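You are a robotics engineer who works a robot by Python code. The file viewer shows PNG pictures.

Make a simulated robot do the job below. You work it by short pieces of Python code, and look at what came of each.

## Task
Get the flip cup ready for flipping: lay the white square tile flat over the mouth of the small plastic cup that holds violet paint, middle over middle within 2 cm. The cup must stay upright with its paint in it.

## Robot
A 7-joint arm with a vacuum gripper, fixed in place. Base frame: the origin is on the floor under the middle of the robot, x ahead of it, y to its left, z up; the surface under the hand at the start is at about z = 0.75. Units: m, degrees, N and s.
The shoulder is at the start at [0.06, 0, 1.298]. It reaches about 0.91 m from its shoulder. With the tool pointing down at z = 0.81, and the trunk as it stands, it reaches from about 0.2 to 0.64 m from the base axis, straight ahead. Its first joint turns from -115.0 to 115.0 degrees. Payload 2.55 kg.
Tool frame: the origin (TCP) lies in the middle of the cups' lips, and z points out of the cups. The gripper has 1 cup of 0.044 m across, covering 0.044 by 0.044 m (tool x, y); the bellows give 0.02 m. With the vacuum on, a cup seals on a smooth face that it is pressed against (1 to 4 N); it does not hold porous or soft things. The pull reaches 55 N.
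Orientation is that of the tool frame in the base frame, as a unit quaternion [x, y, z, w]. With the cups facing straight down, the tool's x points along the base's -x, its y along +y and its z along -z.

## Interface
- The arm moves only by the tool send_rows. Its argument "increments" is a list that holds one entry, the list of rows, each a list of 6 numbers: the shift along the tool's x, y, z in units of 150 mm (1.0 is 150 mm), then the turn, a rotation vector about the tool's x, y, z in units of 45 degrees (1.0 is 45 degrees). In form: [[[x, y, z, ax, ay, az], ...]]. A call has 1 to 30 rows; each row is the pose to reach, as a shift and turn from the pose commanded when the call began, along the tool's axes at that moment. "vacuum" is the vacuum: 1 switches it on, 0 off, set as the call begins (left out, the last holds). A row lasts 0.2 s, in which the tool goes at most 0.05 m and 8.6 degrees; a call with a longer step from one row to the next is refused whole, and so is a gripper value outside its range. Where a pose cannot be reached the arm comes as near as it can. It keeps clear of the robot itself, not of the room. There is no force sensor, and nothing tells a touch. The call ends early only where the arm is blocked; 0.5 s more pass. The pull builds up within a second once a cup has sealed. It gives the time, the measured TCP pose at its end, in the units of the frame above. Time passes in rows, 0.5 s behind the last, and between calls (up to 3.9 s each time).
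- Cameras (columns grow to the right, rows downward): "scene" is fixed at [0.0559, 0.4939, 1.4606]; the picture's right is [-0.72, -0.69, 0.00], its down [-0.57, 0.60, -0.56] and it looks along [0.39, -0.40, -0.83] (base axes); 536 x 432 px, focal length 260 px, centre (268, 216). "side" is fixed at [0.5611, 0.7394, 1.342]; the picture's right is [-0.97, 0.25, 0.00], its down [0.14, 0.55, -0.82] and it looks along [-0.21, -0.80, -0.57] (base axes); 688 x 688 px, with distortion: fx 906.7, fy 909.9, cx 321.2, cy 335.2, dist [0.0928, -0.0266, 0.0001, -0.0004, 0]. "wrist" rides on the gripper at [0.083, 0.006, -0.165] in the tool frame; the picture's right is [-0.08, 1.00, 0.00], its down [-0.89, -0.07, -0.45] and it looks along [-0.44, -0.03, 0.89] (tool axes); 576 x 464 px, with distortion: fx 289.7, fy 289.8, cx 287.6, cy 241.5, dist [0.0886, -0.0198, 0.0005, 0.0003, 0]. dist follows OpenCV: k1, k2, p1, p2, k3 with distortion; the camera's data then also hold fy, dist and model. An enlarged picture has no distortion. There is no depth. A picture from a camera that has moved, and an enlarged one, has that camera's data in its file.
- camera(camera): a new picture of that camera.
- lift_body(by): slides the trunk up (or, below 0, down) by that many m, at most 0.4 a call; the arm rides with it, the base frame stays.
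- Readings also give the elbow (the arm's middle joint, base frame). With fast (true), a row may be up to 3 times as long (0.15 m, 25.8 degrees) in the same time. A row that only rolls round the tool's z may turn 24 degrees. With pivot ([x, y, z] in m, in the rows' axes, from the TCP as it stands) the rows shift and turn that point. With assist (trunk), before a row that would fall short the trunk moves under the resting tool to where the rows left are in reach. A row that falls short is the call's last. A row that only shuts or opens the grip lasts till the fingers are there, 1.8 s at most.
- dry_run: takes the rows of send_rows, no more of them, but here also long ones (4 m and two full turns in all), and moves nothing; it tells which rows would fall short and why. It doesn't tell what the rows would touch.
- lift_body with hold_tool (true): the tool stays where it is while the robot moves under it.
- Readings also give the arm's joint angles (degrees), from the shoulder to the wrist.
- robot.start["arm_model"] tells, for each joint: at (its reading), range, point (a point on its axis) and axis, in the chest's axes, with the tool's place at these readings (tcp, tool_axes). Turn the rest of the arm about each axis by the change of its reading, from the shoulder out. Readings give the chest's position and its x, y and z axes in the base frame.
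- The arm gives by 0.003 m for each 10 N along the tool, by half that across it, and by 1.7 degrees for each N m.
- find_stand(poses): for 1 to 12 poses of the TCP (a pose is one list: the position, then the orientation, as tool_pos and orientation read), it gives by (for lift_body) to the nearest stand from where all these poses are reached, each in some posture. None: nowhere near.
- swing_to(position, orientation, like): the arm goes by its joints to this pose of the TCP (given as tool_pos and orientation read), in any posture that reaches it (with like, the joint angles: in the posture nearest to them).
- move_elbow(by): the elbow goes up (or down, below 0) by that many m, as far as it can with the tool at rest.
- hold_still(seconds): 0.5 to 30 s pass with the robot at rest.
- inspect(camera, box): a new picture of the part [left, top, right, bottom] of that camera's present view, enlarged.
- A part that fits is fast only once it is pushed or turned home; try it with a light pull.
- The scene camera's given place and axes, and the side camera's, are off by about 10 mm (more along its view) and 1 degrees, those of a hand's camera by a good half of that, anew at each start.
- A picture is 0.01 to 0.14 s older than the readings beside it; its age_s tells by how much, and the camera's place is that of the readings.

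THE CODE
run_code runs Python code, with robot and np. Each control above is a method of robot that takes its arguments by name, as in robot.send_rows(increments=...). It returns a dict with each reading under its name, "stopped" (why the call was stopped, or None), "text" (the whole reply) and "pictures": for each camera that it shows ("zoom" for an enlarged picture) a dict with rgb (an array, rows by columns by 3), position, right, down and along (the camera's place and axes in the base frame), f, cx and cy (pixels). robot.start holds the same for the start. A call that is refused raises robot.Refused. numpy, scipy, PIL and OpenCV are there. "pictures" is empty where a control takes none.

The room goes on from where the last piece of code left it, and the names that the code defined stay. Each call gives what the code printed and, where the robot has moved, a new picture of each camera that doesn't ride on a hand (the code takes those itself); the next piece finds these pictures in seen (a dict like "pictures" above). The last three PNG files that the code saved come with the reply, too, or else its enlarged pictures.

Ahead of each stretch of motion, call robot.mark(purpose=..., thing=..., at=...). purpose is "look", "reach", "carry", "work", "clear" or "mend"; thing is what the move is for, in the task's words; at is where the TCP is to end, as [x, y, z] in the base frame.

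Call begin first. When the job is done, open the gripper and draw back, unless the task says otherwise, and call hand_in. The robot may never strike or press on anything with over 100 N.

Request:
begin()

```text
The code runs in /workdir/runs/start0.
t: 0.0
tool_pos: [0.4556, -0.0191, 0.96]
orientation: [0.0, 1.0, -0.001, -0.001]
joint angles: [2.8, 22.6, 35.8, 92.9, 0.0, 28.7, -2.8]
elbow: [0.2694, -0.0099, 1.4901]
trunk travel left (down, up): [-0.85, 0.14]
chest position: [0.0021, 0.0016, 1.2969]
chest axes: [[1.0, -0.0002, -0.0009], [0.0002, 1.0, -0.001], [0.0009, 0.001, 1.0]]
at 0 s; pictures: scene, side
```

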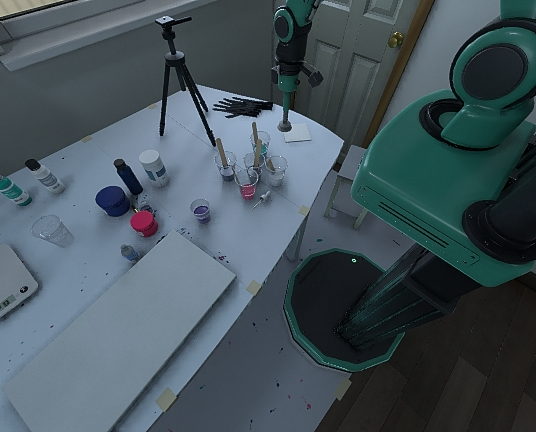

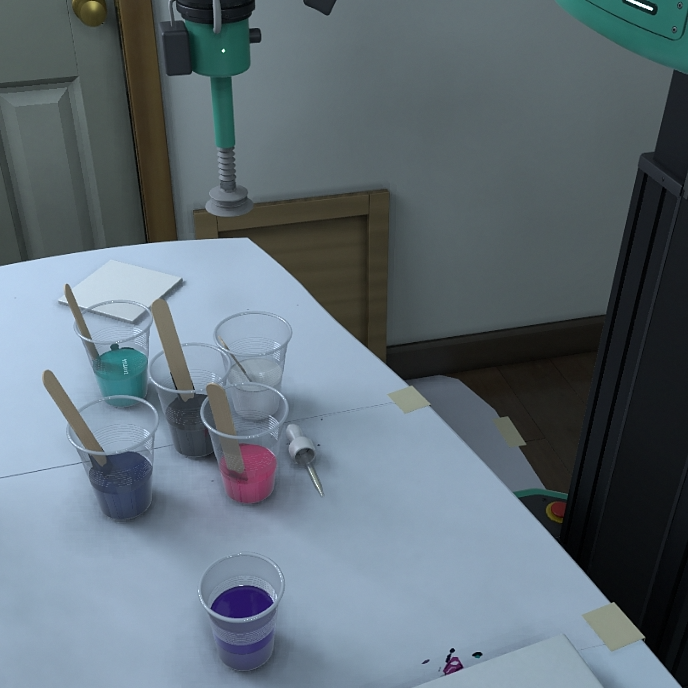

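```python
print({k:(v if k!='pictures' else list(v)) for k,v in robot.start.items()})
from PIL import Image
for k,v in robot.start['pictures'].items():
    print(k,{a:(b if a!='rgb' else b.shape) for a,b in v.items()})
w=robot.camera(camera='wrist')
print({a:(b if a!='rgb' else b.shape) for a,b in w['pictures']['wrist'].items()})
Image.fromarray(w['pictures']['wrist']['rgb']).save('w0.png')
z1=robot.inspect(camera='side',box=[40,230,200,350]);z2=robot.inspect(camera='side',box=[170,535,320,685])
print({a:(b if a!='rgb' else b.shape) for a,b in z1['pictures']['zoom'].items()})
Image.fromarray(z1['pictures']['zoom']['rgb']).save('z1.png')
Image.fromarray(z2['pictures']['zoom']['rgb']).save('z2.png')
```

```text
{'stopped': None, 'text': 't: 0.0\ntool_pos: [0.4556, -0.0191, 0.96]\norientation: [0.0, 1.0, -0.001, -0.001]\njoint angles: [2.8, 22.6, 35.8, 92.9, 0.0, 28.7, -2.8]\nelbow: [0.2694, -0.0099, 1.4901]\ntrunk travel left (down, up): [-0.85, 0.14]\nchest position: [0.0021, 0.0016, 1.2969]\nchest axes: [[1.0, -0.0002, -0.0009], [0.0002, 1.0, -0.001], [0.0009, 0.001, 1.0]]', 't': 0.0, 'tool_pos': [0.4556, -0.0191, 0.96], 'orientation': [0.0, 1.0, -0.001, -0.001], 'joint angles': [2.8, 22.6, 35.8, 92.9, 0.0, 28.7, -2.8], 'elbow': [0.2694, -0.0099, 1.4901], 'trunk travel left (down, up)': [-0.85, 0.14], 'chest position': [0.0021, 0.0016, 1.2969], 'chest axes': [[1.0, -0.0002, -0.0009], [0.0002, 1.0, -0.001], [0.0009, 0.001, 1.0]], 'pictures': ['scene', 'wrist', 'side'], 'arm_model': {'at': [2.82, 22.59, 35.84, 92.87, 0.0, 28.7, -2.81], 'range': [[-112.0, 112.0], [-18.0, 155.0], [-26.0, 95.0], [2.0, 147.0], [-164.0, 164.0], [-115.0, 55.0], [-172.0, 172.0]], 'point': [[0.0589, -0.0012, -0.0997], [0.0588, -0.0013, 0.0003], [0.1189, -0.0044, 0.1452], [0.271, -0.012, 0.1969],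 [0.3509, -0.0158, 0.1254], [0.4543, -0.0207, -0.0631], [0.4543, -0.0207, -0.1331]], 'axis': [[0.0009, 0.001, -1.0], [0.0492, 0.9988, 0.001], [0.0492, 0.9988, 0.001], [0.0492, 0.9988, 0.001], [0.4805, -0.0228, -0.8767], [0.0492, 0.9988, 0.001], [0.0009, 0.001, -1.0]], 'slides': [False, False, False, False, False, False, False], 'tcp': [0.4545, -0.0205, -0.3361], 'tool_axes': [[-1.0, 0.0002, -0.0009], [0.0002, 1.0, 0.001], [0.0009, 0.001, -1.0]]}}
scene {'position': array([0.0559, 0.4939, 1.4606]), 'right': array([-0.7216, -0.6923,  0.    ]), 'down': array([-0.5747,  0.599 , -0.5576]), 'along': array([ 0.386 , -0.4024, -0.8301]), 'f': 259.5, 'cx': 268.0, 'cy': 216.0, 'age_s': 0.019, 'rgb': (432, 536, 3)}
wrist {'position': array([ 0.374 , -0.0118,  1.1263]), 'right': array([ 7.830e-02,  9.969e-01, -4.000e-04]), 'down': array([ 0.8928, -0.0699,  0.445 ]), 'along': array([ 0.4437, -0.0352, -0.8956]), 'f': 289.7, 'cx': 287.6, 'cy': 241.5, 'fy': 289.8, 'dist': array([ 0.0886, -0.0198,  0.0005,  0.0003,  0.    ]), 'model': 'radial', 'age_s': 0.032, 'rgb': (464, 576, 3)}
side {'position': array([0.5611, 0.7394, 1.342 ]), 'right': array([-0.9682,  0.25  ,  0.    ]), 'down': array([ 0.1418,  0.5493, -0.8235]), 'along': array([-0.2059, -0.7974, -0.5673]), 'f': 906.7, 'cx': 321.2, 'cy': 335.2, 'fy': 909.9, 'dist': array([ 0.0928, -0.0266,  0.0001, -0.0004,  0.    ]), 'model': 'radial', 'age_s': 0.037, 'rgb': (688, 688, 3)}
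{'position': array([ 0.374 , -0.0118,  1.1263]), 'right': array([ 7.830e-02,  9.969e-01, -4.000e-04]), 'down': array([ 0.8928, -0.0699,  0.445 ]), 'along': array([ 0.4437, -0.0352, -0.8956]), 'f': 289.7, 'cx': 287.6, 'cy': 241.5, 'fy': 289.8, 'dist': array([ 0.0886, -0.0198,  0.0005,  0.0003,  0.    ]), 'model': 'radial', 'age_s': 0.032, 'rgb': (464, 576, 3)}
{'position': array([0.5611, 0.7394, 1.342 ]), 'right': array([-0.9682,  0.25  ,  0.    ]), 'down': array([ 0.1418,  0.5493, -0.8235]), 'along': array([-0.2059, -0.7974, -0.5673]), 'f': 3951.0, 'cx': 1214.3, 'cy': 539.6, 'age_s': 0.037, 'rgb': (688, 688, 3)}
at 0 s; pictures: w0.png, z1.png, z2.png
```

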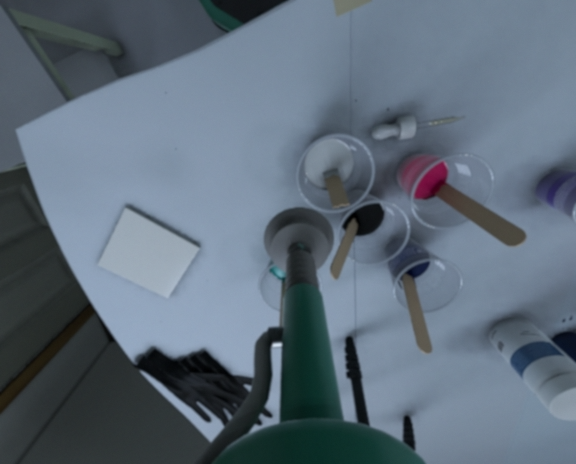

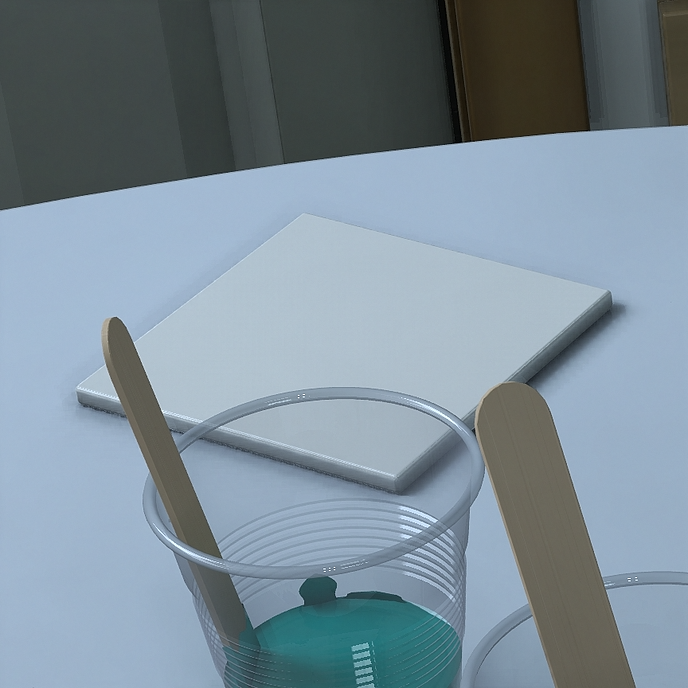

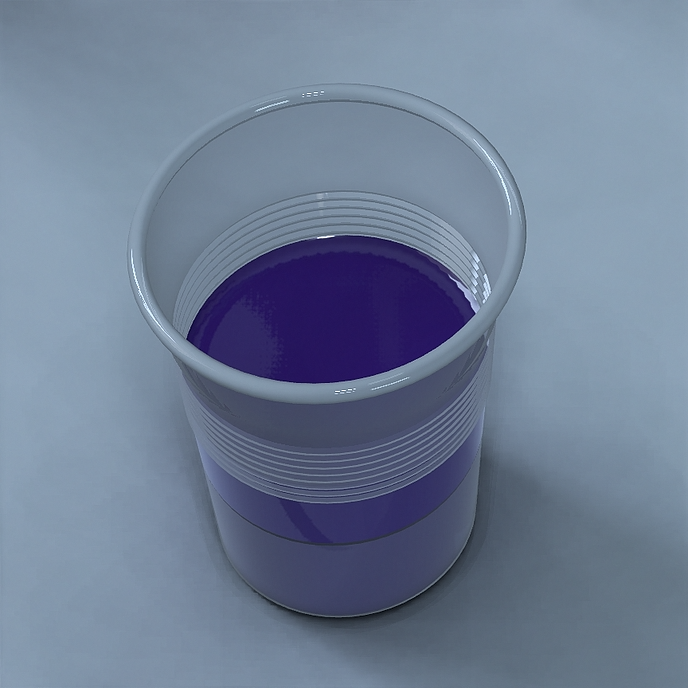

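```python
Z={}
Z['side_tile']=z1['pictures']['zoom'];Z['side_cup']=z2['pictures']['zoom']
def zoom(name,cam,box):
    r=robot.inspect(camera=cam,box=box)['pictures']['zoom'];Z[name]=r
    Image.fromarray(r['rgb']).save(name+'.png');print(name,r['rgb'].shape,r['f'],r['cx'],r['cy']);return r
zoom('scene_tile','scene',[255,100,330,160])
zoom('scene_cup','scene',[165,180,240,240])
zoom('wrist_tile','wrist',[80,190,220,310]);
```

```text
scene_tile (432, 536, 3) 1854.5 92.9 830.6
scene_cup (432, 536, 3) 1854.5 736.1 258.9
wrist_tile (461, 576, 3) 1122.2 805.2 197.9
at 0 s; pictures: scene_tile.png, scene_cup.png, wrist_tile.png
```

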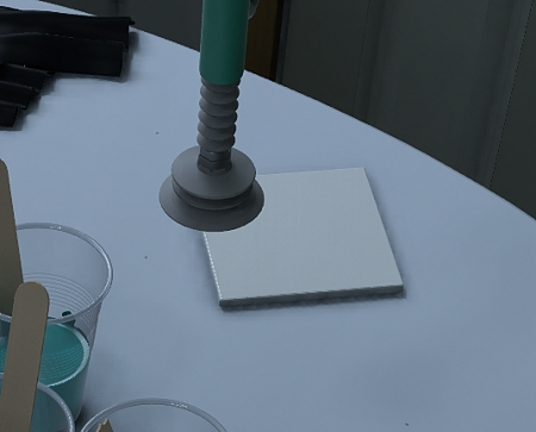

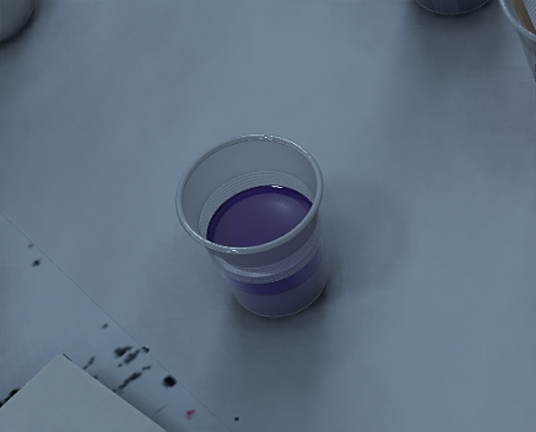

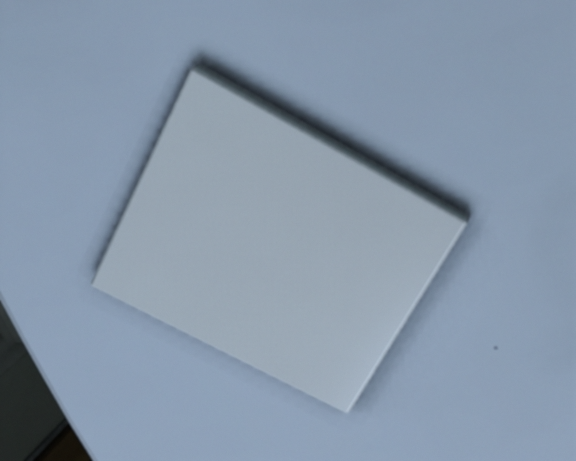

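```python
import cv2
def ray(c,u,v):
    if 'dist' in c:
        K=np.array([[c['f'],0,c['cx']],[0,c.get('fy',c['f']),c['cy']],[0,0,1]])
        x,y=cv2.undistortPoints(np.array([[[u,v]]],float),K,np.array(c['dist']))[0,0]
    else: x=(u-c['cx'])/c['f'];y=(v-c['cy'])/c['f']
    d=x*np.array(c['right'])+y*np.array(c['down'])+np.array(c['along'])
    return np.array(c['position']),d/np.linalg.norm(d)
def onz(c,u,v,z):
    o,d=ray(c,u,v);return o+d*(z-o[2])/d[2]
def tri(rs):
    A=np.zeros((3,3));b=np.zeros(3)
    for o,d in rs:
        M=np.eye(3)-np.outer(d,d);A+=M;b+=M@o
    p=np.linalg.solve(A,b)
    return p,[round(float(np.linalg.norm(np.cross(p-o,d))),4) for o,d in rs]
def proj(c,p):
    q=np.array(p)-c['position'];x=q@c['right']/(q@c['along']);y=q@c['down']/(q@c['along'])
    if 'dist' in c:
        k1,k2,p1,p2,k3=c['dist'];r2=x*x+y*y;s=1+k1*r2+k2*r2*r2
        x,y=x*s+2*p1*x*y+p2*(r2+2*x*x),y*s+p1*(r2+2*y*y)+2*p2*x*y
    return np.array([c['cx']+c['f']*x,c['cy']+c.get('fy',c['f'])*y])
np.set_printoptions(precision=4,suppress=True)
wt=[(192,68),(468,220),(348,412),(92,286)]
st=[(610,291),(397,479),(76,388),(304,213)]
sc=[(403,286),(220,300),None,(364,167)]
for z in (0.75,0.757):
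  print(z)
  for a,b,c in zip(wt,st,sc):
    print(onz(Z['wrist_tile'],*a,z),onz(Z['side_tile'],*b,z),None if c is None else onz(Z['scene_tile'],*c,z))
for a,b,c in zip(wt,st,sc):
    rs=[ray(Z['wrist_tile'],*a),ray(Z['side_tile'],*b)]
    print(tri(rs), None if c is None else tri(rs+[ray(Z['scene_tile'],*c)]))
print('cup',tri([ray(Z['side_cup'],327,243),ray(Z['scene_cup'],250,194)]))
print('tcp',proj(robot.start['pictures']['side'],[0.4556,-0.0191,0.96]),proj(Z['scene_tile'],[0.4556,-0.0191,0.96]),proj(w['pictures']['wrist'],[0.4556,-0.0191,0.96]))
zoom('side_tcp','side',[180,140,280,240]);
zoom('wrist_tcp','wrist',[240,120,400,300]);
zoom('wrist_cup','wrist',[476,140,576,240]);
```

```text
0.75
[ 0.4923 -0.2391  0.75  ] [ 0.4845 -0.26    0.75  ] [ 0.5188 -0.2463  0.75  ]
[ 0.5598 -0.1544  0.75  ] [ 0.5528 -0.1759  0.75  ] [ 0.5868 -0.1644  0.75  ]
[ 0.6443 -0.2229  0.75  ] [ 0.6358 -0.2447  0.75  ] None
[ 0.5769 -0.3067  0.75  ] [ 0.5676 -0.3283  0.75  ] [ 0.6038 -0.3152  0.75  ]
0.757
[ 0.4901 -0.2348  0.757 ] [ 0.4854 -0.2481  0.757 ] [ 0.5143 -0.239   0.757 ]
[ 0.5563 -0.1518  0.757 ] [ 0.5529 -0.165   0.757 ] [ 0.5816 -0.1579  0.757 ]
[ 0.6392 -0.219   0.757 ] [ 0.6349 -0.2331  0.757 ] None
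[ 0.5732 -0.3012  0.757 ] [ 0.5675 -0.3157  0.757 ] [ 0.5984 -0.3072  0.757 ]
(array([ 0.4867, -0.2279,  0.7688]), [0.0003, 0.0003]) (array([ 0.4893, -0.2152,  0.7805]), [0.0085, 0.0037, 0.009])
(array([ 0.5523, -0.1485,  0.767 ]), [0.0009, 0.0009]) (array([ 0.5552, -0.1405,  0.7758]), [0.0089, 0.0032, 0.0108])
(array([ 0.6328, -0.2138,  0.7677]), [0.0011, 0.0011]) None
(array([ 0.5669, -0.2917,  0.7698]), [0.0006, 0.0006]) (array([ 0.5682, -0.2785,  0.7812]), [0.0089, 0.0033, 0.0098])
cup (array([0.5102, 0.311 , 0.8381]), [0.0034, 0.0034])
tcp [226.8628 208.5716] [252.3099 214.5702] [286.3163 240.4985]
side_tcp (688, 688, 3) 6255.1 970.6 1338.2
wrist_tcp (461, 576, 3) 750.6 205.7 310.0
wrist_cup (461, 576, 3) 1388.7 -796.3 468.0
at 0 s; pictures: side_tcp.png, wrist_tcp.png, wrist_cup.png
```

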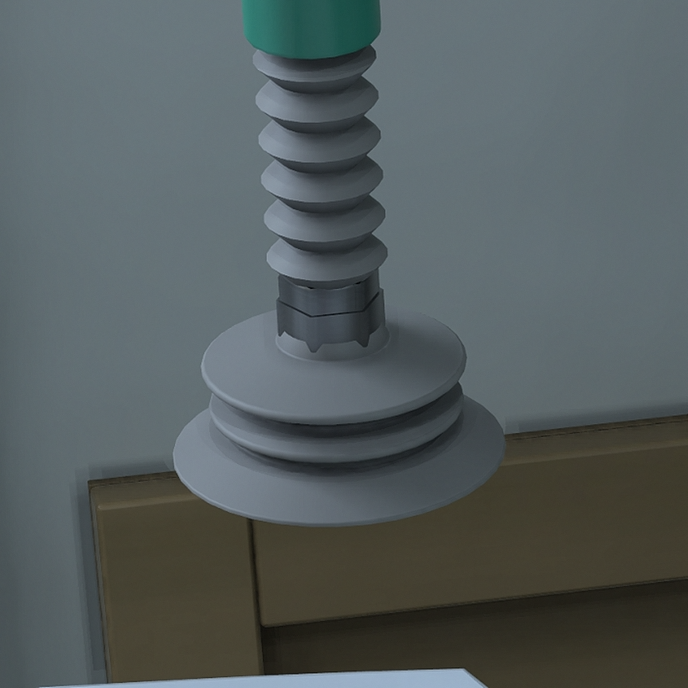

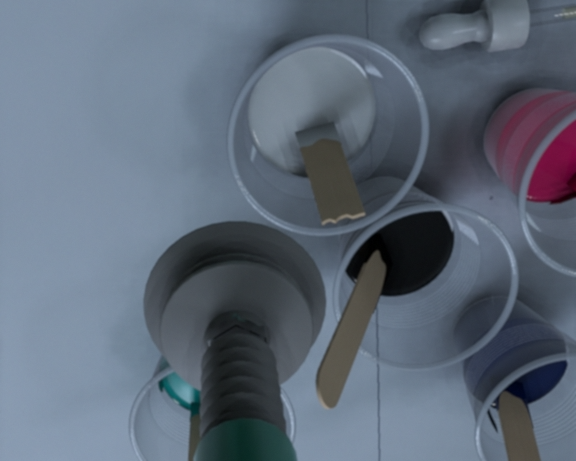

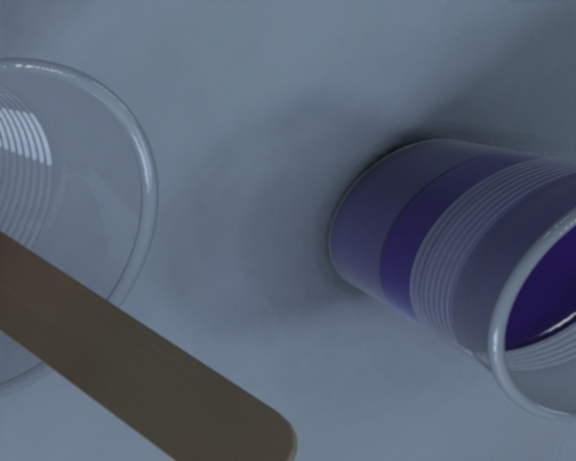

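```python
zoom('scene_grp','scene',[200,112,310,212]);
zoom('side_grp','side',[30,270,350,530]);
zoom('wrist_grp','wrist',[300,100,540,360]);
```

```text
scene_grp (432, 536, 3) 1121.0 324.2 449.3
side_grp (688, 688, 3) 1967.0 625.5 204.7
wrist_grp (461, 576, 3) 522.4 60.7 250.2
at 0 s; pictures: scene_grp.png, side_grp.png, wrist_grp.png
```

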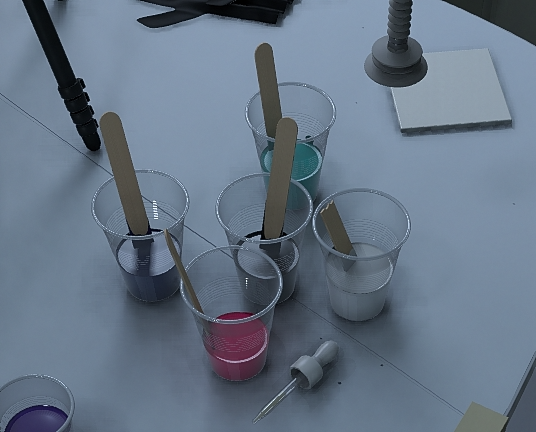

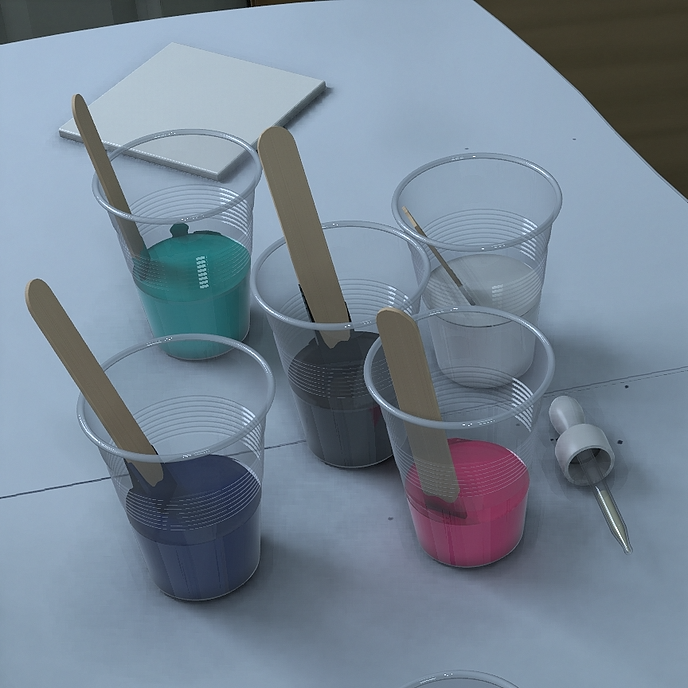

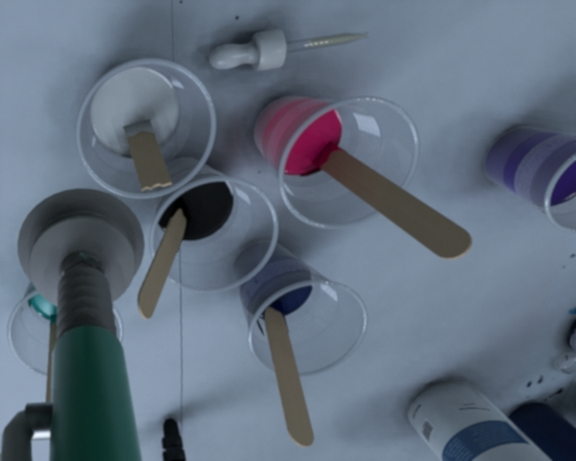

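```python
from scipy.optimize import least_squares
from scipy.spatial.transform import Rotation as Rot
# observations
PTS={
 't0':[('wrist_tile',192,68),('side_tile',610,291),('scene_tile',403,286)],
 't1':[('wrist_tile',468,220),('side_tile',397,479),('scene_tile',220,300)],
 't2':[('wrist_tile',348,412),('side_tile',76,388)],
 't3':[('wrist_tile',92,286),('side_tile',304,213),('scene_tile',364,167)],
 'drop':[('scene_grp',254,420),('side_grp',629,552),('wrist_grp',367,35)],
 'sblack':[('scene_grp',287,118),('side_grp',271,127),('wrist_grp',145,317)],
 'sblue':[('scene_grp',108,112),('side_grp',33,279),('wrist_grp',306,445)],
 'spink':[('scene_grp',166,231),('side_grp',391,308),('wrist_grp',467,250)],
 'steal':[('scene_grp',263,43),('side_grp',77,94)],
 'dot':[('side_grp',620,441),('wrist_grp',237,18),('scene_grp',339,382)],
}
CIR={ # outer edge of the rim
 'violet':[('side_cup',[(327,83),(526,225),(327,404),(128,255),(200,130),(460,121),(470,347),(190,368)]),
           ('scene_cup',[(255,134),(324,186),(240,254),(176,205),(200,156),(305,152),(300,232),(195,240)])],
}
TCPC=[('side_tcp',np.array([0.4556,-0.0191,0.96]),[(173,458),(505,440),(340,527),(230,508),(450,501)]),
      ('scene_tile',np.array([0.4556,-0.0191,0.96]),[(159,198),(265,198),(212,232),(180,224),(245,223)]),
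      ('wrist_tcp',np.array([0.4556,-0.0191,0.96]),[(144,303),(326,303),(235,221),(170,246),(300,245)])]
from PIL import ImageDraw
def show(name,pts,out,scale=1):
    im=Image.fromarray(Z[name]['rgb']).copy()
    if scale!=1: im=im.resize((im.width*scale,im.height*scale),Image.BICUBIC)
    d=ImageDraw.Draw(im)
    for u,v in pts:
        u=(u+.5)*scale-.5;v=(v+.5)*scale-.5
        d.ellipse([u-1.5,v-1.5,u+1.5,v+1.5],fill=(255,0,0))
    im.save(out)
def camof(n): return n.split('_')[0]
def corr(c,e,kind):
    R=np.array([c['right'],c['down'],c['along']]).T
    # orthonormalise
    U,_,Vt=np.linalg.svd(R);R=U@Vt
    R2=R@Rot.from_rotvec(e[3:]).as_matrix()
    d=dict(c);d['position']=np.array(c['position'])+R@e[:3];d['right'],d['down'],d['along']=R2.T
    return d
CI={'scene':0,'side':1,'wrist':2}
def solve(verbose=True):
    pn=list(PTS);cn=list(CIR)
    x0=list(np.zeros(18))
    for n in pn: x0+=list(tri([ray(Z[a],u,v) for a,u,v in PTS[n]])[0])
    for n in cn: x0+=[0.51,0.31,0.84,0.033]
    def C(x,a):
        i=CI[camof(a)];return corr(Z[a],x[6*i:6*i+6],i)
    def sig(a):
        c=Z[a];base={'scene':260,'side':907,'wrist':290}[camof(a)]
        return max(1.5,0.4*c['f']/base)
    def circ(c,ctr,r,pts,s):
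        th=np.linspace(0,2*np.pi,361)
        P=ctr+r*np.stack([np.cos(th),np.sin(th),0*th],1)
        q=P-c['position'];uv=np.stack([q@c['right'],q@c['down']],1)/(q@c['along'])[:,None]*c['f']+[c['cx'],c['cy']]
        out=[];m=uv.mean(0)
        for p in pts:
            i=np.argmin(((uv[:-1]-p)**2).sum(1));t=uv[i+1]-uv[i-1 if i>0 else -2];n=np.array([t[1],-t[0]]);n/=np.linalg.norm(n)
            if n@(uv[i]-m)<0:n=-n
            out.append(n@(np.array(p)-uv[i])/s)
        return out
    def res(x):
        r=[]
        for i,(sp,sa) in enumerate([(0.008,0.8),(0.008,0.8),(0.005,0.5)]):
            r+=list(x[6*i:6*i+3]/np.array([sp,sp,sp*1.5]))+list(x[6*i+3:6*i+6]/np.radians(sa))
        k=18;P={}
        for n in pn:
            P[n]=x[k:k+3]
            for a,u,v in PTS[n]: r+=list((proj(C(x,a),x[k:k+3])-[u,v])/sig(a))
            k+=3
        for n in cn:
            for a,pts in CIR[n]: r+=circ(C(x,a),x[k:k+3],x[k+3],pts,sig(a))
            k+=4
        for a,p,pts in TCPC: r+=circ(C(x,a),p,0.022,pts,sig(a)*1.3)
        T=np.array([P['t%d'%i] for i in range(4)])
        r+=list((T[:,2]-T[:,2].mean())/0.0005)
        return np.array(r)
    s=least_squares(res,np.array(x0),x_scale=0.01,loss='soft_l1')
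    x=s.x;cov=np.linalg.inv(s.jac.T@s.jac);sd=np.sqrt(np.diag(cov))
    out={};k=18
    for i,n in enumerate(CI): print(n,x[6*i:6*i+3]*1000,np.degrees(x[6*i+3:6*i+6]))
    for n in pn: out[n]=x[k:k+3];print(n,x[k:k+3],sd[k:k+3]);k+=3
    for n in cn: out[n]=x[k:k+4];print(n,x[k:k+4],sd[k:k+4]);k+=4
    print('cost',s.cost,len(s.fun));print(np.round(s.fun,1))
    T=np.array([out['t%d'%i] for i in range(4)]);print('tile',T.mean(0),[np.linalg.norm(T[i]-T[i-1]) for i in range(4)])
    return x,out
X,O=solve()
show('side_cup',CIR['violet'][0][1],'a.png');show('scene_cup',CIR['violet'][1][1],'b.png',2);show('scene_tile',TCPC[1][2],'c.png',2)
```

```text
scene [ 5.3034  0.4029 -6.0586] [-0.6025  0.758   0.2467]
side [ 0.7442 -1.6955  8.6271] [-0.2147 -0.2512 -0.1814]
wrist [-7.2897  0.2234  3.1567] [ 0.0351 -0.1813  0.1994]
t0 [ 0.4892 -0.2417  0.7571] [0.0016 0.0031 0.0025]
t1 [ 0.5554 -0.1596  0.7572] [0.0016 0.0024 0.0024]
t2 [ 0.637  -0.2264  0.7571] [0.0022 0.0031 0.0025]
t3 [ 0.5709 -0.3078  0.7572] [0.0022 0.0039 0.0026]
drop [0.4158 0.172  0.7653] [0.0017 0.0021 0.0022]
sblack [0.5322 0.0126 0.89  ] [0.0011 0.0011 0.0011]
sblue [0.6292 0.1064 0.8955] [0.0018 0.0017 0.0014]
spink [0.5021 0.1638 0.9009] [0.0015 0.0017 0.0013]
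steal [ 0.6113 -0.0405  0.8866] [0.0015 0.0027 0.0019]
dot [0.3998 0.0929 0.7534] [0.0015 0.0017 0.0021]
violet [0.5075 0.2984 0.8213 0.0309] [0.0022 0.0028 0.0023 0.0003]
cost 9.267711306702276 109
[ 0.7  0.1 -0.5 -0.8  0.9  0.3  0.1 -0.2  0.7 -0.3 -0.3 -0.2 -1.5  0.
  0.4  0.1 -0.4  0.4 -0.   0.3  0.3  0.1  0.  -0.3 -0.2  0.6  0.3  0.2
  0.   0.4  0.1 -0.1 -0.  -0.1 -0.  -0.4 -0.3 -0.1 -0.3  0.1 -0.1  0.9
 -0.4 -0.3  0.  -0.3  0.2 -0.5 -0.6 -0.1  0.3 -1.7  0.3 -0.1 -0.   0.1
  0.1  0.  -0.4  0.3  1.  -0.  -0.3  1.5 -0.   0.1 -0.  -0.  -0.4  0.1
  0.2 -0.3  0.4 -0.1  2.1 -0.1  0.5 -0.5  0.  -0.6 -0.1  0.   0.3  0.2
  0.1 -0.1 -0.  -0.8  0.1  0.   0.2  0.1  0.7 -0.6 -0.1  0.1  0.3  0.2
  0.2 -0.3  0.   0.2 -0.1  0.1 -0.1 -0.1  0.  -0.   0.1]
tile [ 0.5631 -0.2339  0.7572] [np.float64(0.10512232459849094), np.float64(0.10550205412827068), np.float64(0.10545389378918602), np.float64(0.10482919499264379)]
at 0 s; pictures: a.png, b.png, c.png
```

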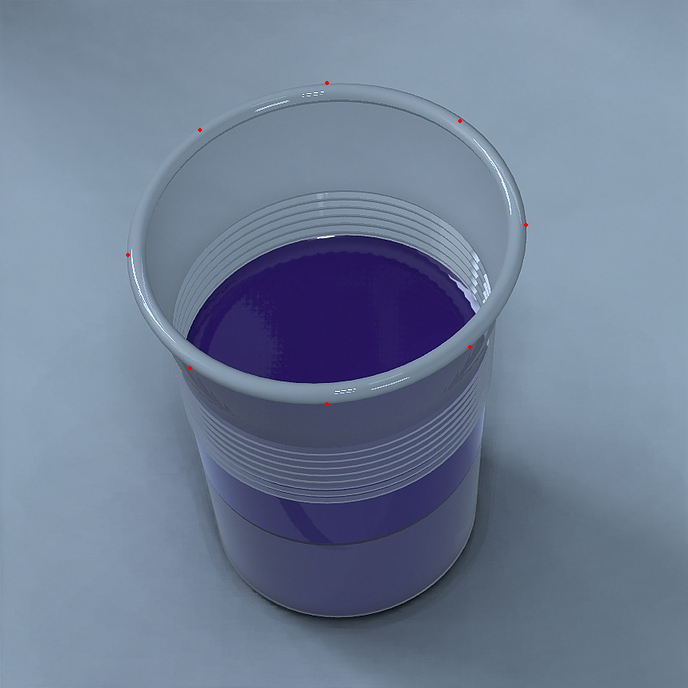

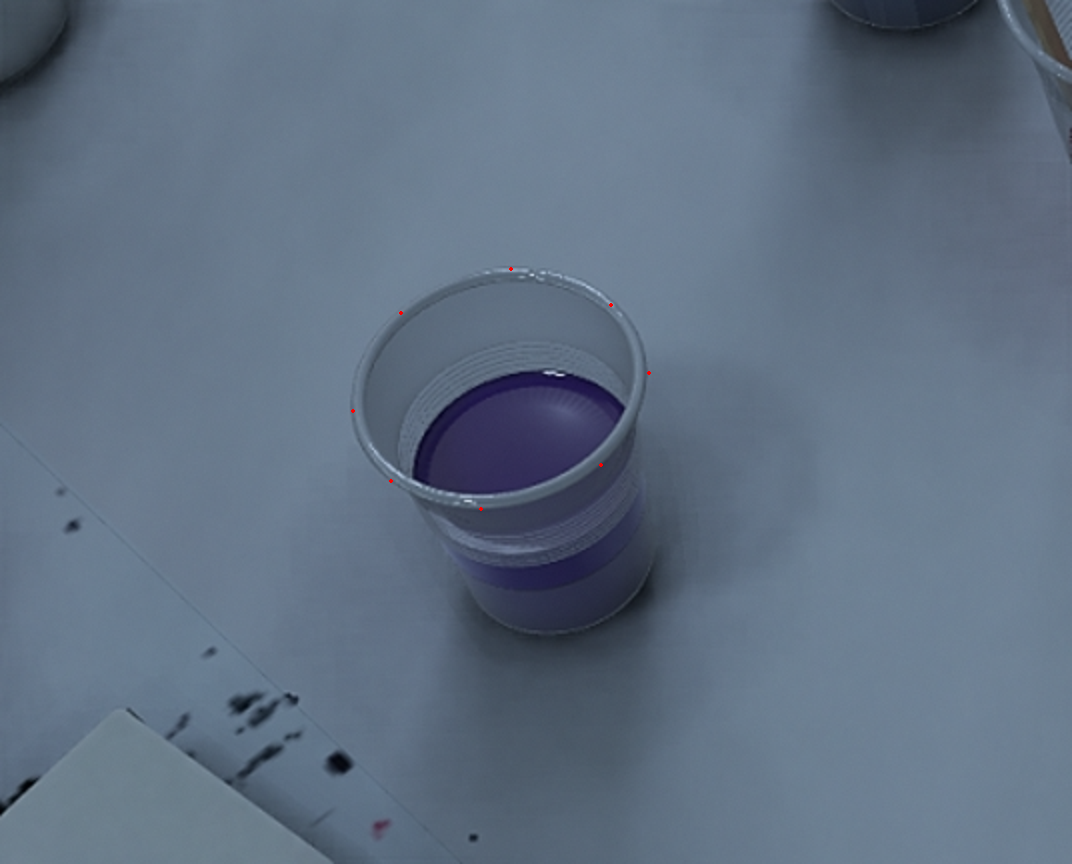

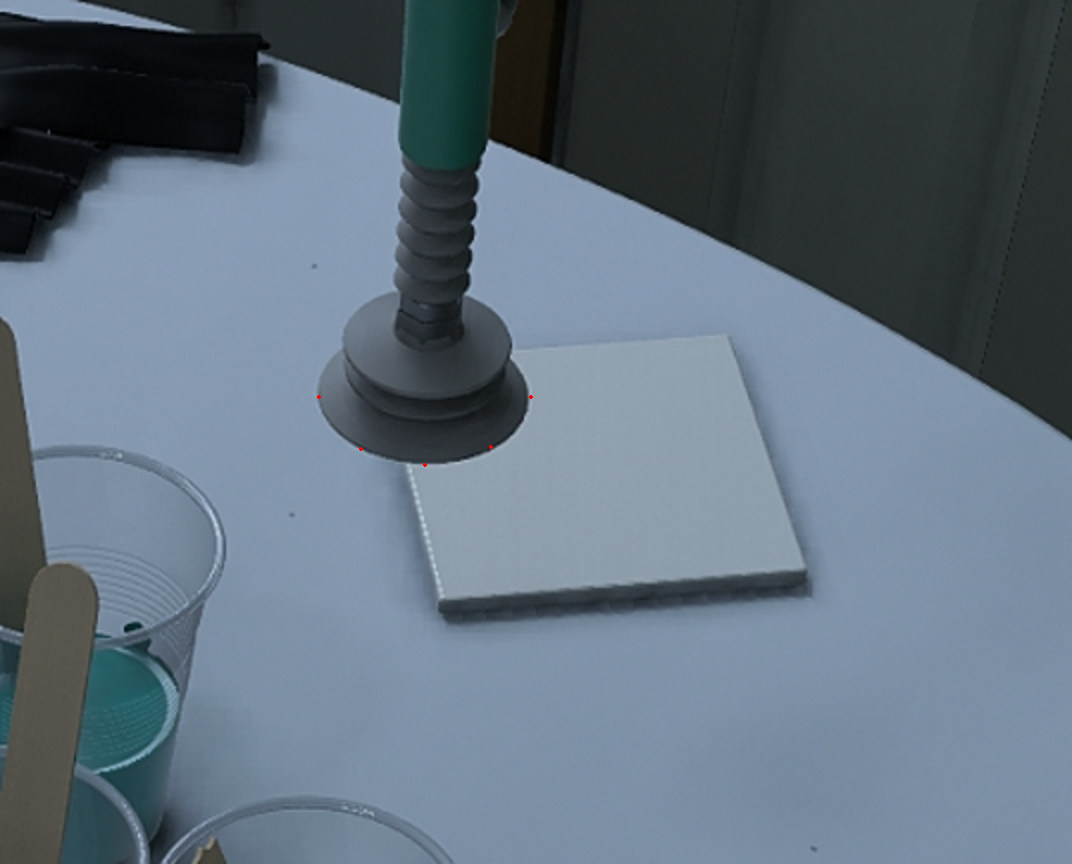

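```python
S0=corr(robot.start['pictures']['scene'],X[:6],0)
for n,(u,v) in dict(foot1=(163,134),foot2=(214,144),foot3=(187,89),white=(160,182),blue=(136,190),red=(147,229),canvas=(176,232)).items(): print(n,onz(S0,u,v,0.75))
for z in (1.0,1.05,1.1):print('head',onz(S0,172,22,z))
Q0=[0,1,0,0]
state={'p':np.array(robot.start['tool_pos']),'R':Rot.from_quat(robot.start['orientation'])}
def rows_for(poses,p0=None,R0=None):
    p0=state['p'] if p0 is None else p0;R0=state['R'] if R0 is None else R0
    out=[]
    for p,R in poses:
        out.append([float(a) for a in list(R0.inv().apply(np.array(p)-p0)/0.15)+list(np.degrees((R0.inv()*R).as_rotvec())/45)])
    return [out]
RD=Rot.from_quat(Q0)
print(robot.dry_run(increments=rows_for([([0.563,-0.234,0.83],RD),([0.563,-0.234,0.748],RD),([0.563,-0.234,0.95],RD),([0.5075,0.298,0.95],RD),([0.5075,0.298,0.82],RD)]))['text'])
print(robot.find_stand(poses=[[0.563,-0.234,0.745]+Q0,[0.563,-0.234,0.95]+Q0,[0.5075,0.298,0.82]+Q0,[0.5075,0.298,0.96]+Q0])['text'])
```

```text
foot1 [0.9597 0.1493 0.75  ]
foot2 [0.7611 0.0431 0.75  ]
foot3 [ 1.1536 -0.1199  0.75  ]
white [0.7478 0.3067 0.75  ]
blue [0.7773 0.3856 0.75  ]
red [0.6116 0.447  0.75  ]
canvas [0.5359 0.3903 0.75  ]
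head [ 1.2114 -0.164   1.    ]
head [ 1.0866 -0.0934  1.05  ]
head [ 0.9617 -0.0229  1.1   ]
every row is in reach
by: None
at 0 s; pictures: scene, side
```

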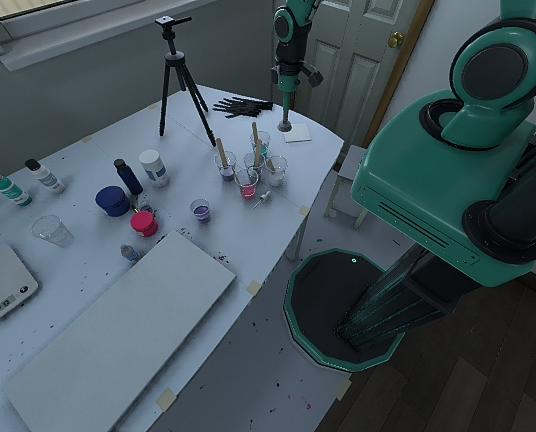

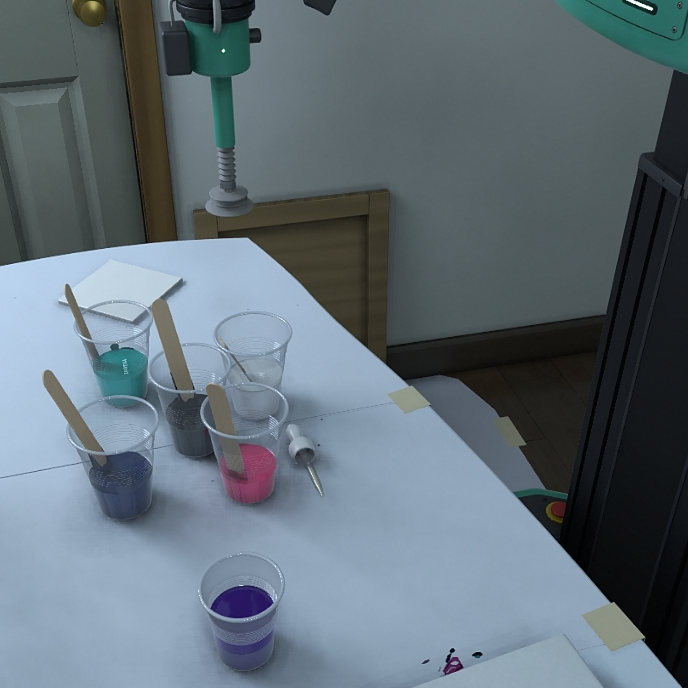

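```python
for p in [[0.563,-0.234,0.745],[0.563,-0.234,0.76],[0.563,-0.234,0.95],[0.5075,0.298,0.82],[0.5075,0.298,0.96],[0.4556,-0.0191,0.96]]:
    r=robot.find_stand(poses=[p+Q0]);print(p,r['text'],'|',robot.dry_run(increments=rows_for([(p,RD)]))['text'])
for p in [[0.58,-0.24,0.74],[0.60,-0.25,0.74],[0.563,-0.234,0.72],[0.563,-0.234,0.70]]:
    print(p,robot.dry_run(increments=rows_for([(p,RD)]))['text'])
```

```text
[0.563, -0.234, 0.745] by: -0.2 | every row is in reach
[0.563, -0.234, 0.76] by: -0.2 | every row is in reach
[0.563, -0.234, 0.95] by: 0.0 | every row is in reach
[0.5075, 0.298, 0.82] by: -0.2 | every row is in reach
[0.5075, 0.298, 0.96] by: 0.0 | every row is in reach
[0.4556, -0.0191, 0.96] by: 0.0 | every row is in reach
[0.58, -0.24, 0.74] would fall short: row 1 (row 1: joint 6 at its end (1 is at the shoulder); short by 0.006 m and 0.0 degrees; the last pose is in reach with the trunk moved by -0.15 m; with assist the robot looks for a place from which the rows are in reach)
[0.6, -0.25, 0.74] would fall short: row 1 (row 1: joint 6 at its end (1 is at the shoulder); short by 0.029 m and 0.0 degrees; the last pose is in reach with the trunk moved by -0.1 m; with assist the robot looks for a place from which the rows are in reach)
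[0.563, -0.234, 0.72] every row is in reach
[0.563, -0.234, 0.7] would fall short: row 1 (row 1: the arm would meet the robot's body; short by 0.013 m and 0.0 degrees; the last pose is in reach with the trunk moved by -0.15 m; with assist the robot looks for a place from which the rows are in reach)
at 0 s; pictures: scene, side
```

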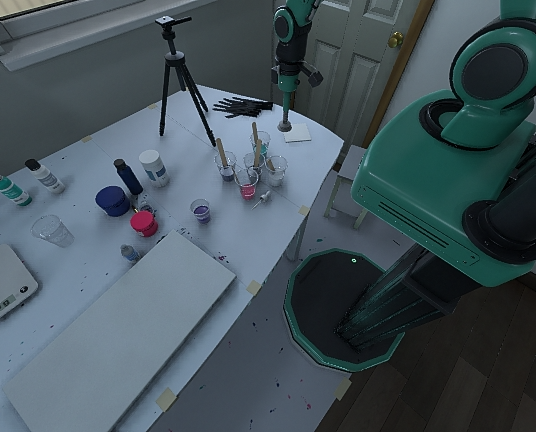

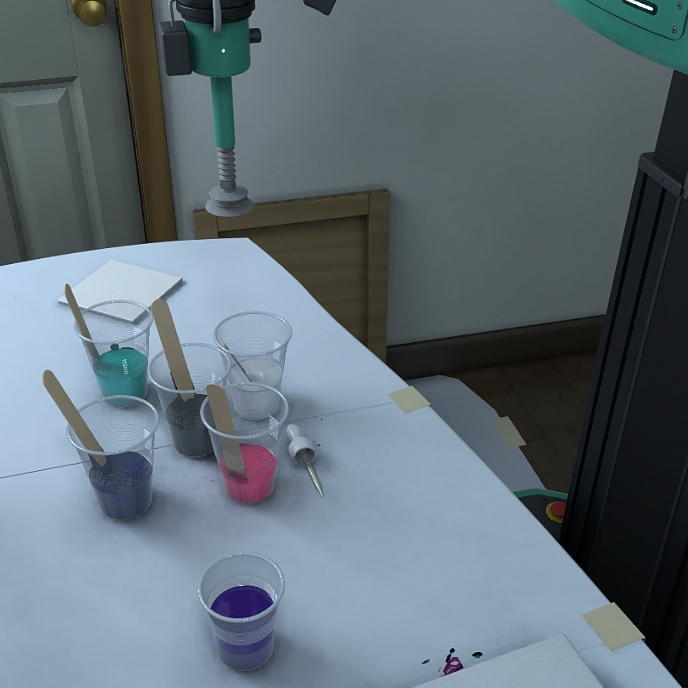

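```python
def smooth_path(ctrl,vmax=0.04,nmin=3):
    # Bezier curve through control points, eased along its arc length
    ctrl=np.array(ctrl,float);t=np.linspace(0,1,400)[:,None,None]
    P=np.broadcast_to(ctrl,(400,)+ctrl.shape)
    while P.shape[1]>1: P=(1-t)*P[:,:-1]+t*P[:,1:]
    P=P[:,0];s=np.r_[0,np.cumsum(np.linalg.norm(np.diff(P,axis=0),axis=1))]
    n=max(nmin,int(np.ceil(s[-1]*1.5/vmax)))
    u=np.arange(1,n+1)/n;e=(3*u**2-2*u**3)*s[-1]
    return np.stack([np.interp(e,s,P[:,i]) for i in range(3)],1)
def go(pts,R=None,**kw):
    R=RD if R is None else R
    r=robot.send_rows(increments=rows_for([(p,R) for p in pts]),**kw)
    state['p']=np.array(pts[-1]);state['R']=R
    print(r['text']);return r
tgt=[0.563,-0.234,0.815]
path=smooth_path([state['p'],[0.51,-0.14,0.96],[0.563,-0.234,0.91],tgt],0.045)
print(path)
print(robot.dry_run(increments=rows_for([(p,RD) for p in path]))['text'])
robot.mark(purpose='reach',thing='white square tile',at=[0.563,-0.234,0.752])
r1=go(path)
w1=robot.camera(camera='wrist')['pictures']['wrist'];Image.fromarray(w1['rgb']).save('w1.png')
zoom('wrist1_tile','wrist',[180,90,420,300]);
zoom('side1_tile','side',[40,180,200,340]);
```

```text
[[ 0.4586 -0.0257  0.9599]
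 [ 0.4669 -0.0438  0.9593]
 [ 0.4794 -0.0706  0.9568]
 [ 0.4951 -0.1032  0.9508]
 [ 0.5126 -0.1386  0.9398]
 [ 0.5302 -0.1729  0.9225]
 [ 0.5456 -0.202   0.8983]
 [ 0.5563 -0.2219  0.8695]
 [ 0.5615 -0.2313  0.8419]
 [ 0.5629 -0.2338  0.8222]
 [ 0.563  -0.234   0.815 ]]
every row is in reach
t: 3.3
tool_pos: [0.5625, -0.2339, 0.8157]
orientation: [0.001, 1.0, 0.002, 0.0]
joint angles: [25.1, 76.0, 17.6, 42.2, 0.4, 44.3, -25.3]
elbow: [0.3356, -0.127, 1.2889]
joints allow a turn about the tool's z of: [190.0, -140.0]
trunk travel left (down, up): [-0.85, 0.14]
chest position: [0.0025, -0.0003, 1.2978]
chest axes: [[1.0, 0.0, -0.0015], [0.0, 1.0, -0.0001], [0.0015, 0.0001, 1.0]]
wrist1_tile (461, 576, 3) 646.4 261.5 330.8
side1_tile (688, 688, 3) 3929.9 1209.3 667.4
at 3 s; pictures: scene, side, w1.png, wrist1_tile.png, side1_tile.png
```

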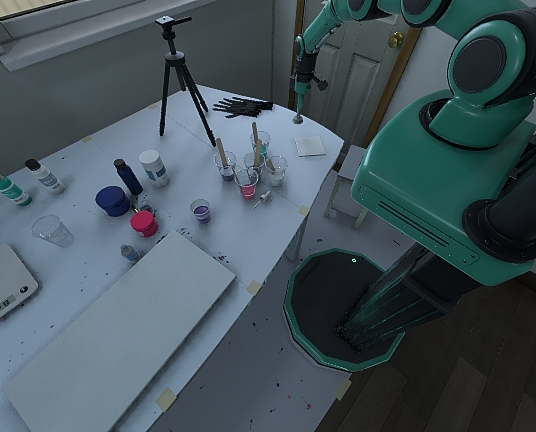

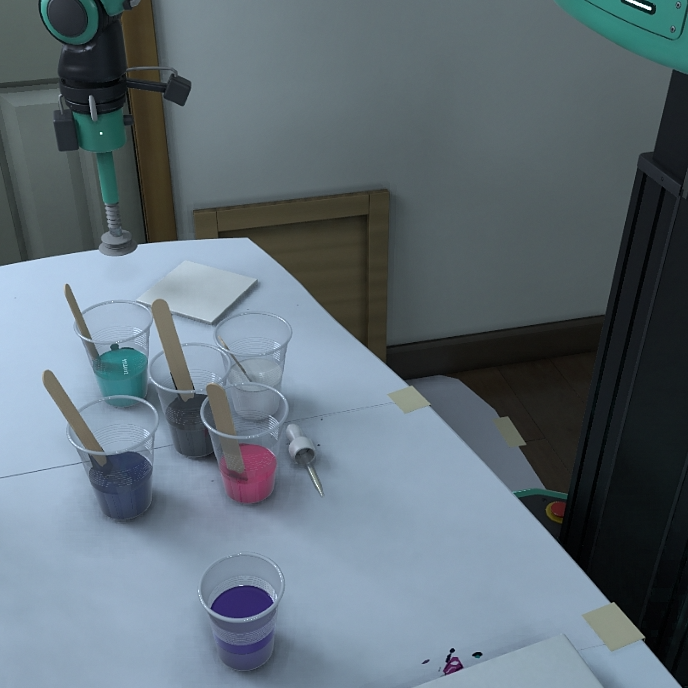

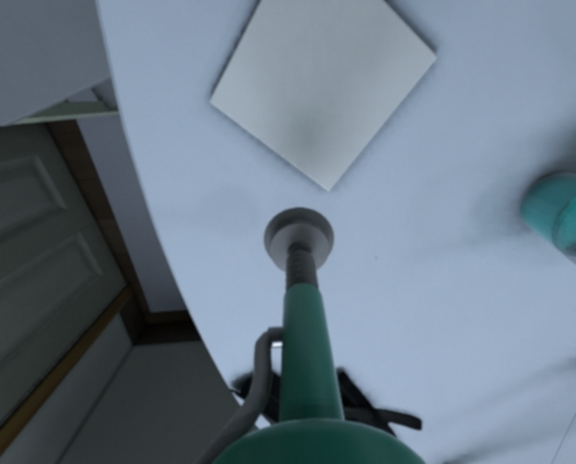

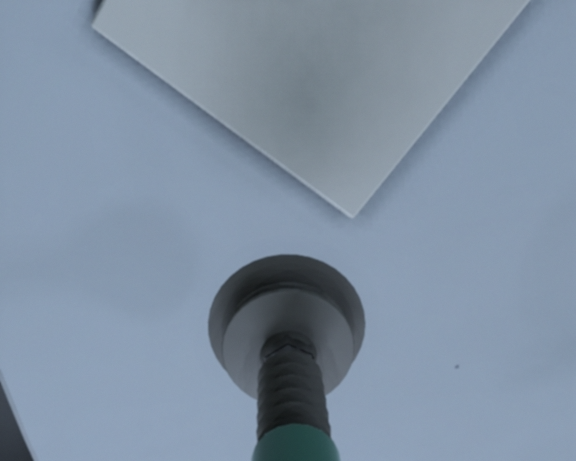

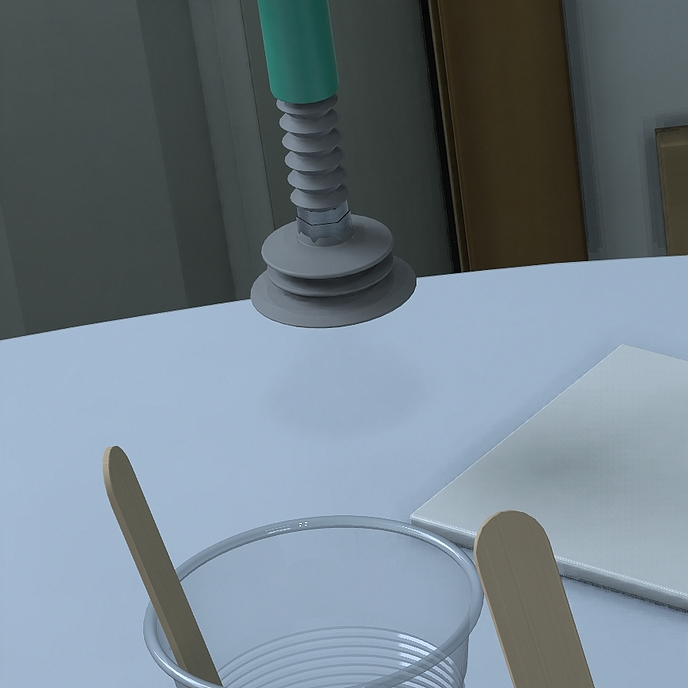

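```python
zoom('wrist1_t','wrist',[190,0,460,215]);
zoom('side1_t','side',[120,220,280,350]);
zoom('scene1_t','scene',[270,105,345,165]);
```

```text
wrist1_t (461, 576, 3) 631.6 210.5 502.9
side1_t (688, 688, 3) 3921.5 865.9 559.9
scene1_t (432, 536, 3) 1854.5 -14.3 794.9
at 3 s; pictures: wrist1_t.png, side1_t.png, scene1_t.png
```

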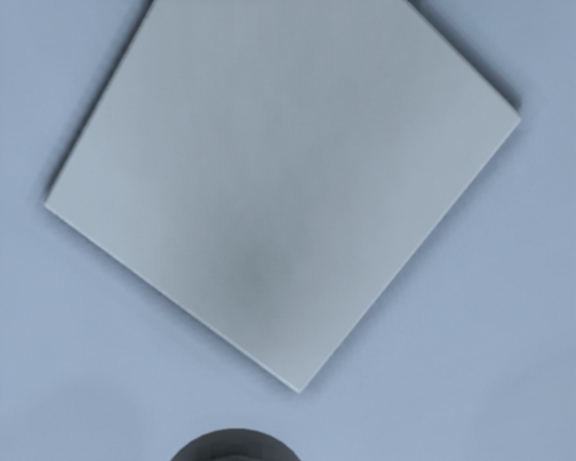

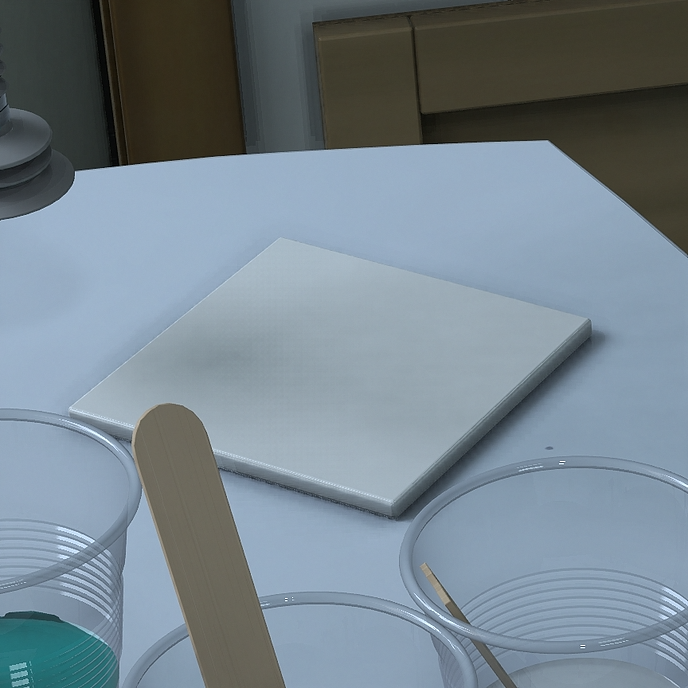

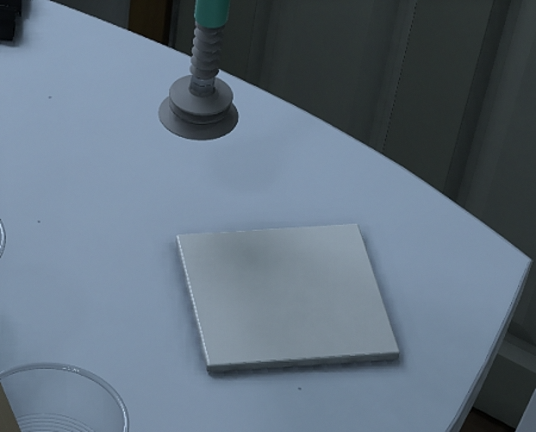

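```python
def camof(n):
    for k in ('scene','side','wrist'):
        if n.startswith(k): return k
PTS.update({
 'u0':[('side1_t',591,319),('scene1_t',399,352)],
 'u1':[('side1_t',393,503),('scene1_t',208,366),('wrist1_t',521,120)],
 'u2':[('side1_t',69,409),('scene1_t',177,235),('wrist1_t',300,393)],
 'u3':[('side1_t',280,237),('scene1_t',357,224),('wrist1_t',45,205)],
 'dot2':[('scene1_t',299,388),('side1_t',549,448),('side_grp',467,149),('scene_tile',407,424)],
 'dot3':[('scene1_t',39,221),('wrist1_tile',457,367),('scene_tile',146,257),('wrist_tile',495,348)],
})
p1=np.array(r1['tool_pos'])
TCPC+=[('side1_tile',p1,[(251,296),(417,281),(330,327)]),('scene1_t',p1,[(159,115),(239,116),(199,139)]),('wrist1_tile',p1,[(208,325),(366,325),(287,254)])]
X,O=solve()
U=np.array([O['u%d'%i] for i in range(4)]);print(U.mean(0),[np.linalg.norm(U[i]-U[i-1]) for i in range(4)])
zoom('side1_cup','side',[170,535,320,685]);
print(np.abs(Z['side1_cup']['rgb'].astype(int)-Z['side_cup']['rgb']).mean())
```

```text
scene [ 8.4674  5.2846 -8.2126] [-0.3177  0.5811 -0.0206]
side [6.2669 0.1535 5.0114] [-0.1254 -0.6177 -0.1106]
wrist [-7.7738  0.1142  2.1765] [-0.1458 -0.1635 -0.0957]
t0 [ 0.4913 -0.2434  0.7571] [0.0006 0.0017 0.0013]
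t1 [ 0.5575 -0.1606  0.7571] [0.0006 0.0013 0.0012]
t2 [ 0.6399 -0.2276  0.7572] [0.0008 0.0017 0.0012]
t3 [ 0.5739 -0.3097  0.7573] [0.0007 0.002  0.0013]
drop [0.4156 0.172  0.7636] [0.001  0.0017 0.0016]
sblack [0.5329 0.0126 0.8899] [0.001  0.0009 0.001 ]
sblue [0.63   0.1074 0.8956] [0.0014 0.0012 0.0011]
spink [0.5019 0.1645 0.9003] [0.0011 0.0014 0.001 ]
steal [ 0.6126 -0.04    0.8872] [0.0011 0.0024 0.0016]
dot [0.4    0.0924 0.7519] [0.0009 0.0014 0.0016]
u0 [ 0.4011 -0.2198  0.7552] [0.001  0.0031 0.0022]
u1 [ 0.4701 -0.138   0.7562] [0.0006 0.0009 0.0008]
u2 [ 0.5503 -0.2061  0.7566] [0.0006 0.0007 0.0009]
u3 [ 0.4821 -0.2862  0.7568] [0.0006 0.0008 0.0013]
dot2 [ 0.4239 -0.1617  0.7515] [0.0007 0.0023 0.0017]
dot3 [ 0.6175 -0.1642  0.7514] [0.0011 0.0008 0.0014]
violet [0.5069 0.2994 0.8196 0.0311] [0.0013 0.0021 0.0019 0.0002]
cost 19.504788594887106 156
[ 1.1  0.7 -0.7 -0.4  0.7 -0.   0.8  0.   0.4 -0.2 -0.8 -0.1 -1.6  0.
  0.3 -0.3 -0.3 -0.2  0.2  0.4  0.3 -0.2  0.2 -0.1 -0.   0.7  0.3  0.
  0.1  0.5 -0.1 -0.1 -0.1  0.1 -0.1 -0.4 -0.4  0.  -0.   0.4 -0.3  1.1
 -0.4 -0.3 -0.  -0.3  0.3 -0.5 -0.7 -0.1  0.4 -1.9  0.3 -0.2 -0.1  0.1
  0.2 -0.1 -0.5  0.3  0.9 -0.  -0.3  1.3 -0.   0.  -0.  -0.  -0.4 -0.
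  0.2 -0.3  0.3  0.1  0.1  0.1  0.  -0.6  0.   0.2 -0.5 -1.1 -0.1 -0.2
  0.4  0.1 -0.7 -0.4 -0.1  0.2  0.5  0.1 -0.7 -0.7 -0.1  0.2  0.1  0.4
  0.  -0.  -0.3 -0.3 -0.2  0.3  0.1  0.3  0.1  0.3  0.1  0.2 -0.1 -0.1
  2.2 -0.2  0.6 -0.5  0.2 -0.8  0.1 -0.1  0.3  0.2  0.1 -0.1  0.  -0.7
  0.1 -0.   0.8  0.1  0.5 -0.7 -0.2  0.3  0.2  0.1  0.1 -0.5  1.1 -0.3
 -0.7  0.3 -1.1 -0.4  1.4  0.5  0.6 -0.3 -0.1 -2.2  3.3  0.8 -0.2 -0.1
  0.1  0.2]
tile [ 0.5657 -0.2353  0.7572] [np.float64(0.10589382527142784), np.float64(0.1060231920744114), np.float64(0.1062163502777489), np.float64(0.10534957270468649)]
[ 0.4759 -0.2125  0.7562] [np.float64(0.10473478670787352), np.float64(0.10708081220332008), np.float64(0.10519522333634931), np.float64(0.10525737956824215)]
side1_cup (688, 688, 3) 4186.7 693.0 -907.0
6.549497476113214
at 3 s; pictures: side1_cup.png
```

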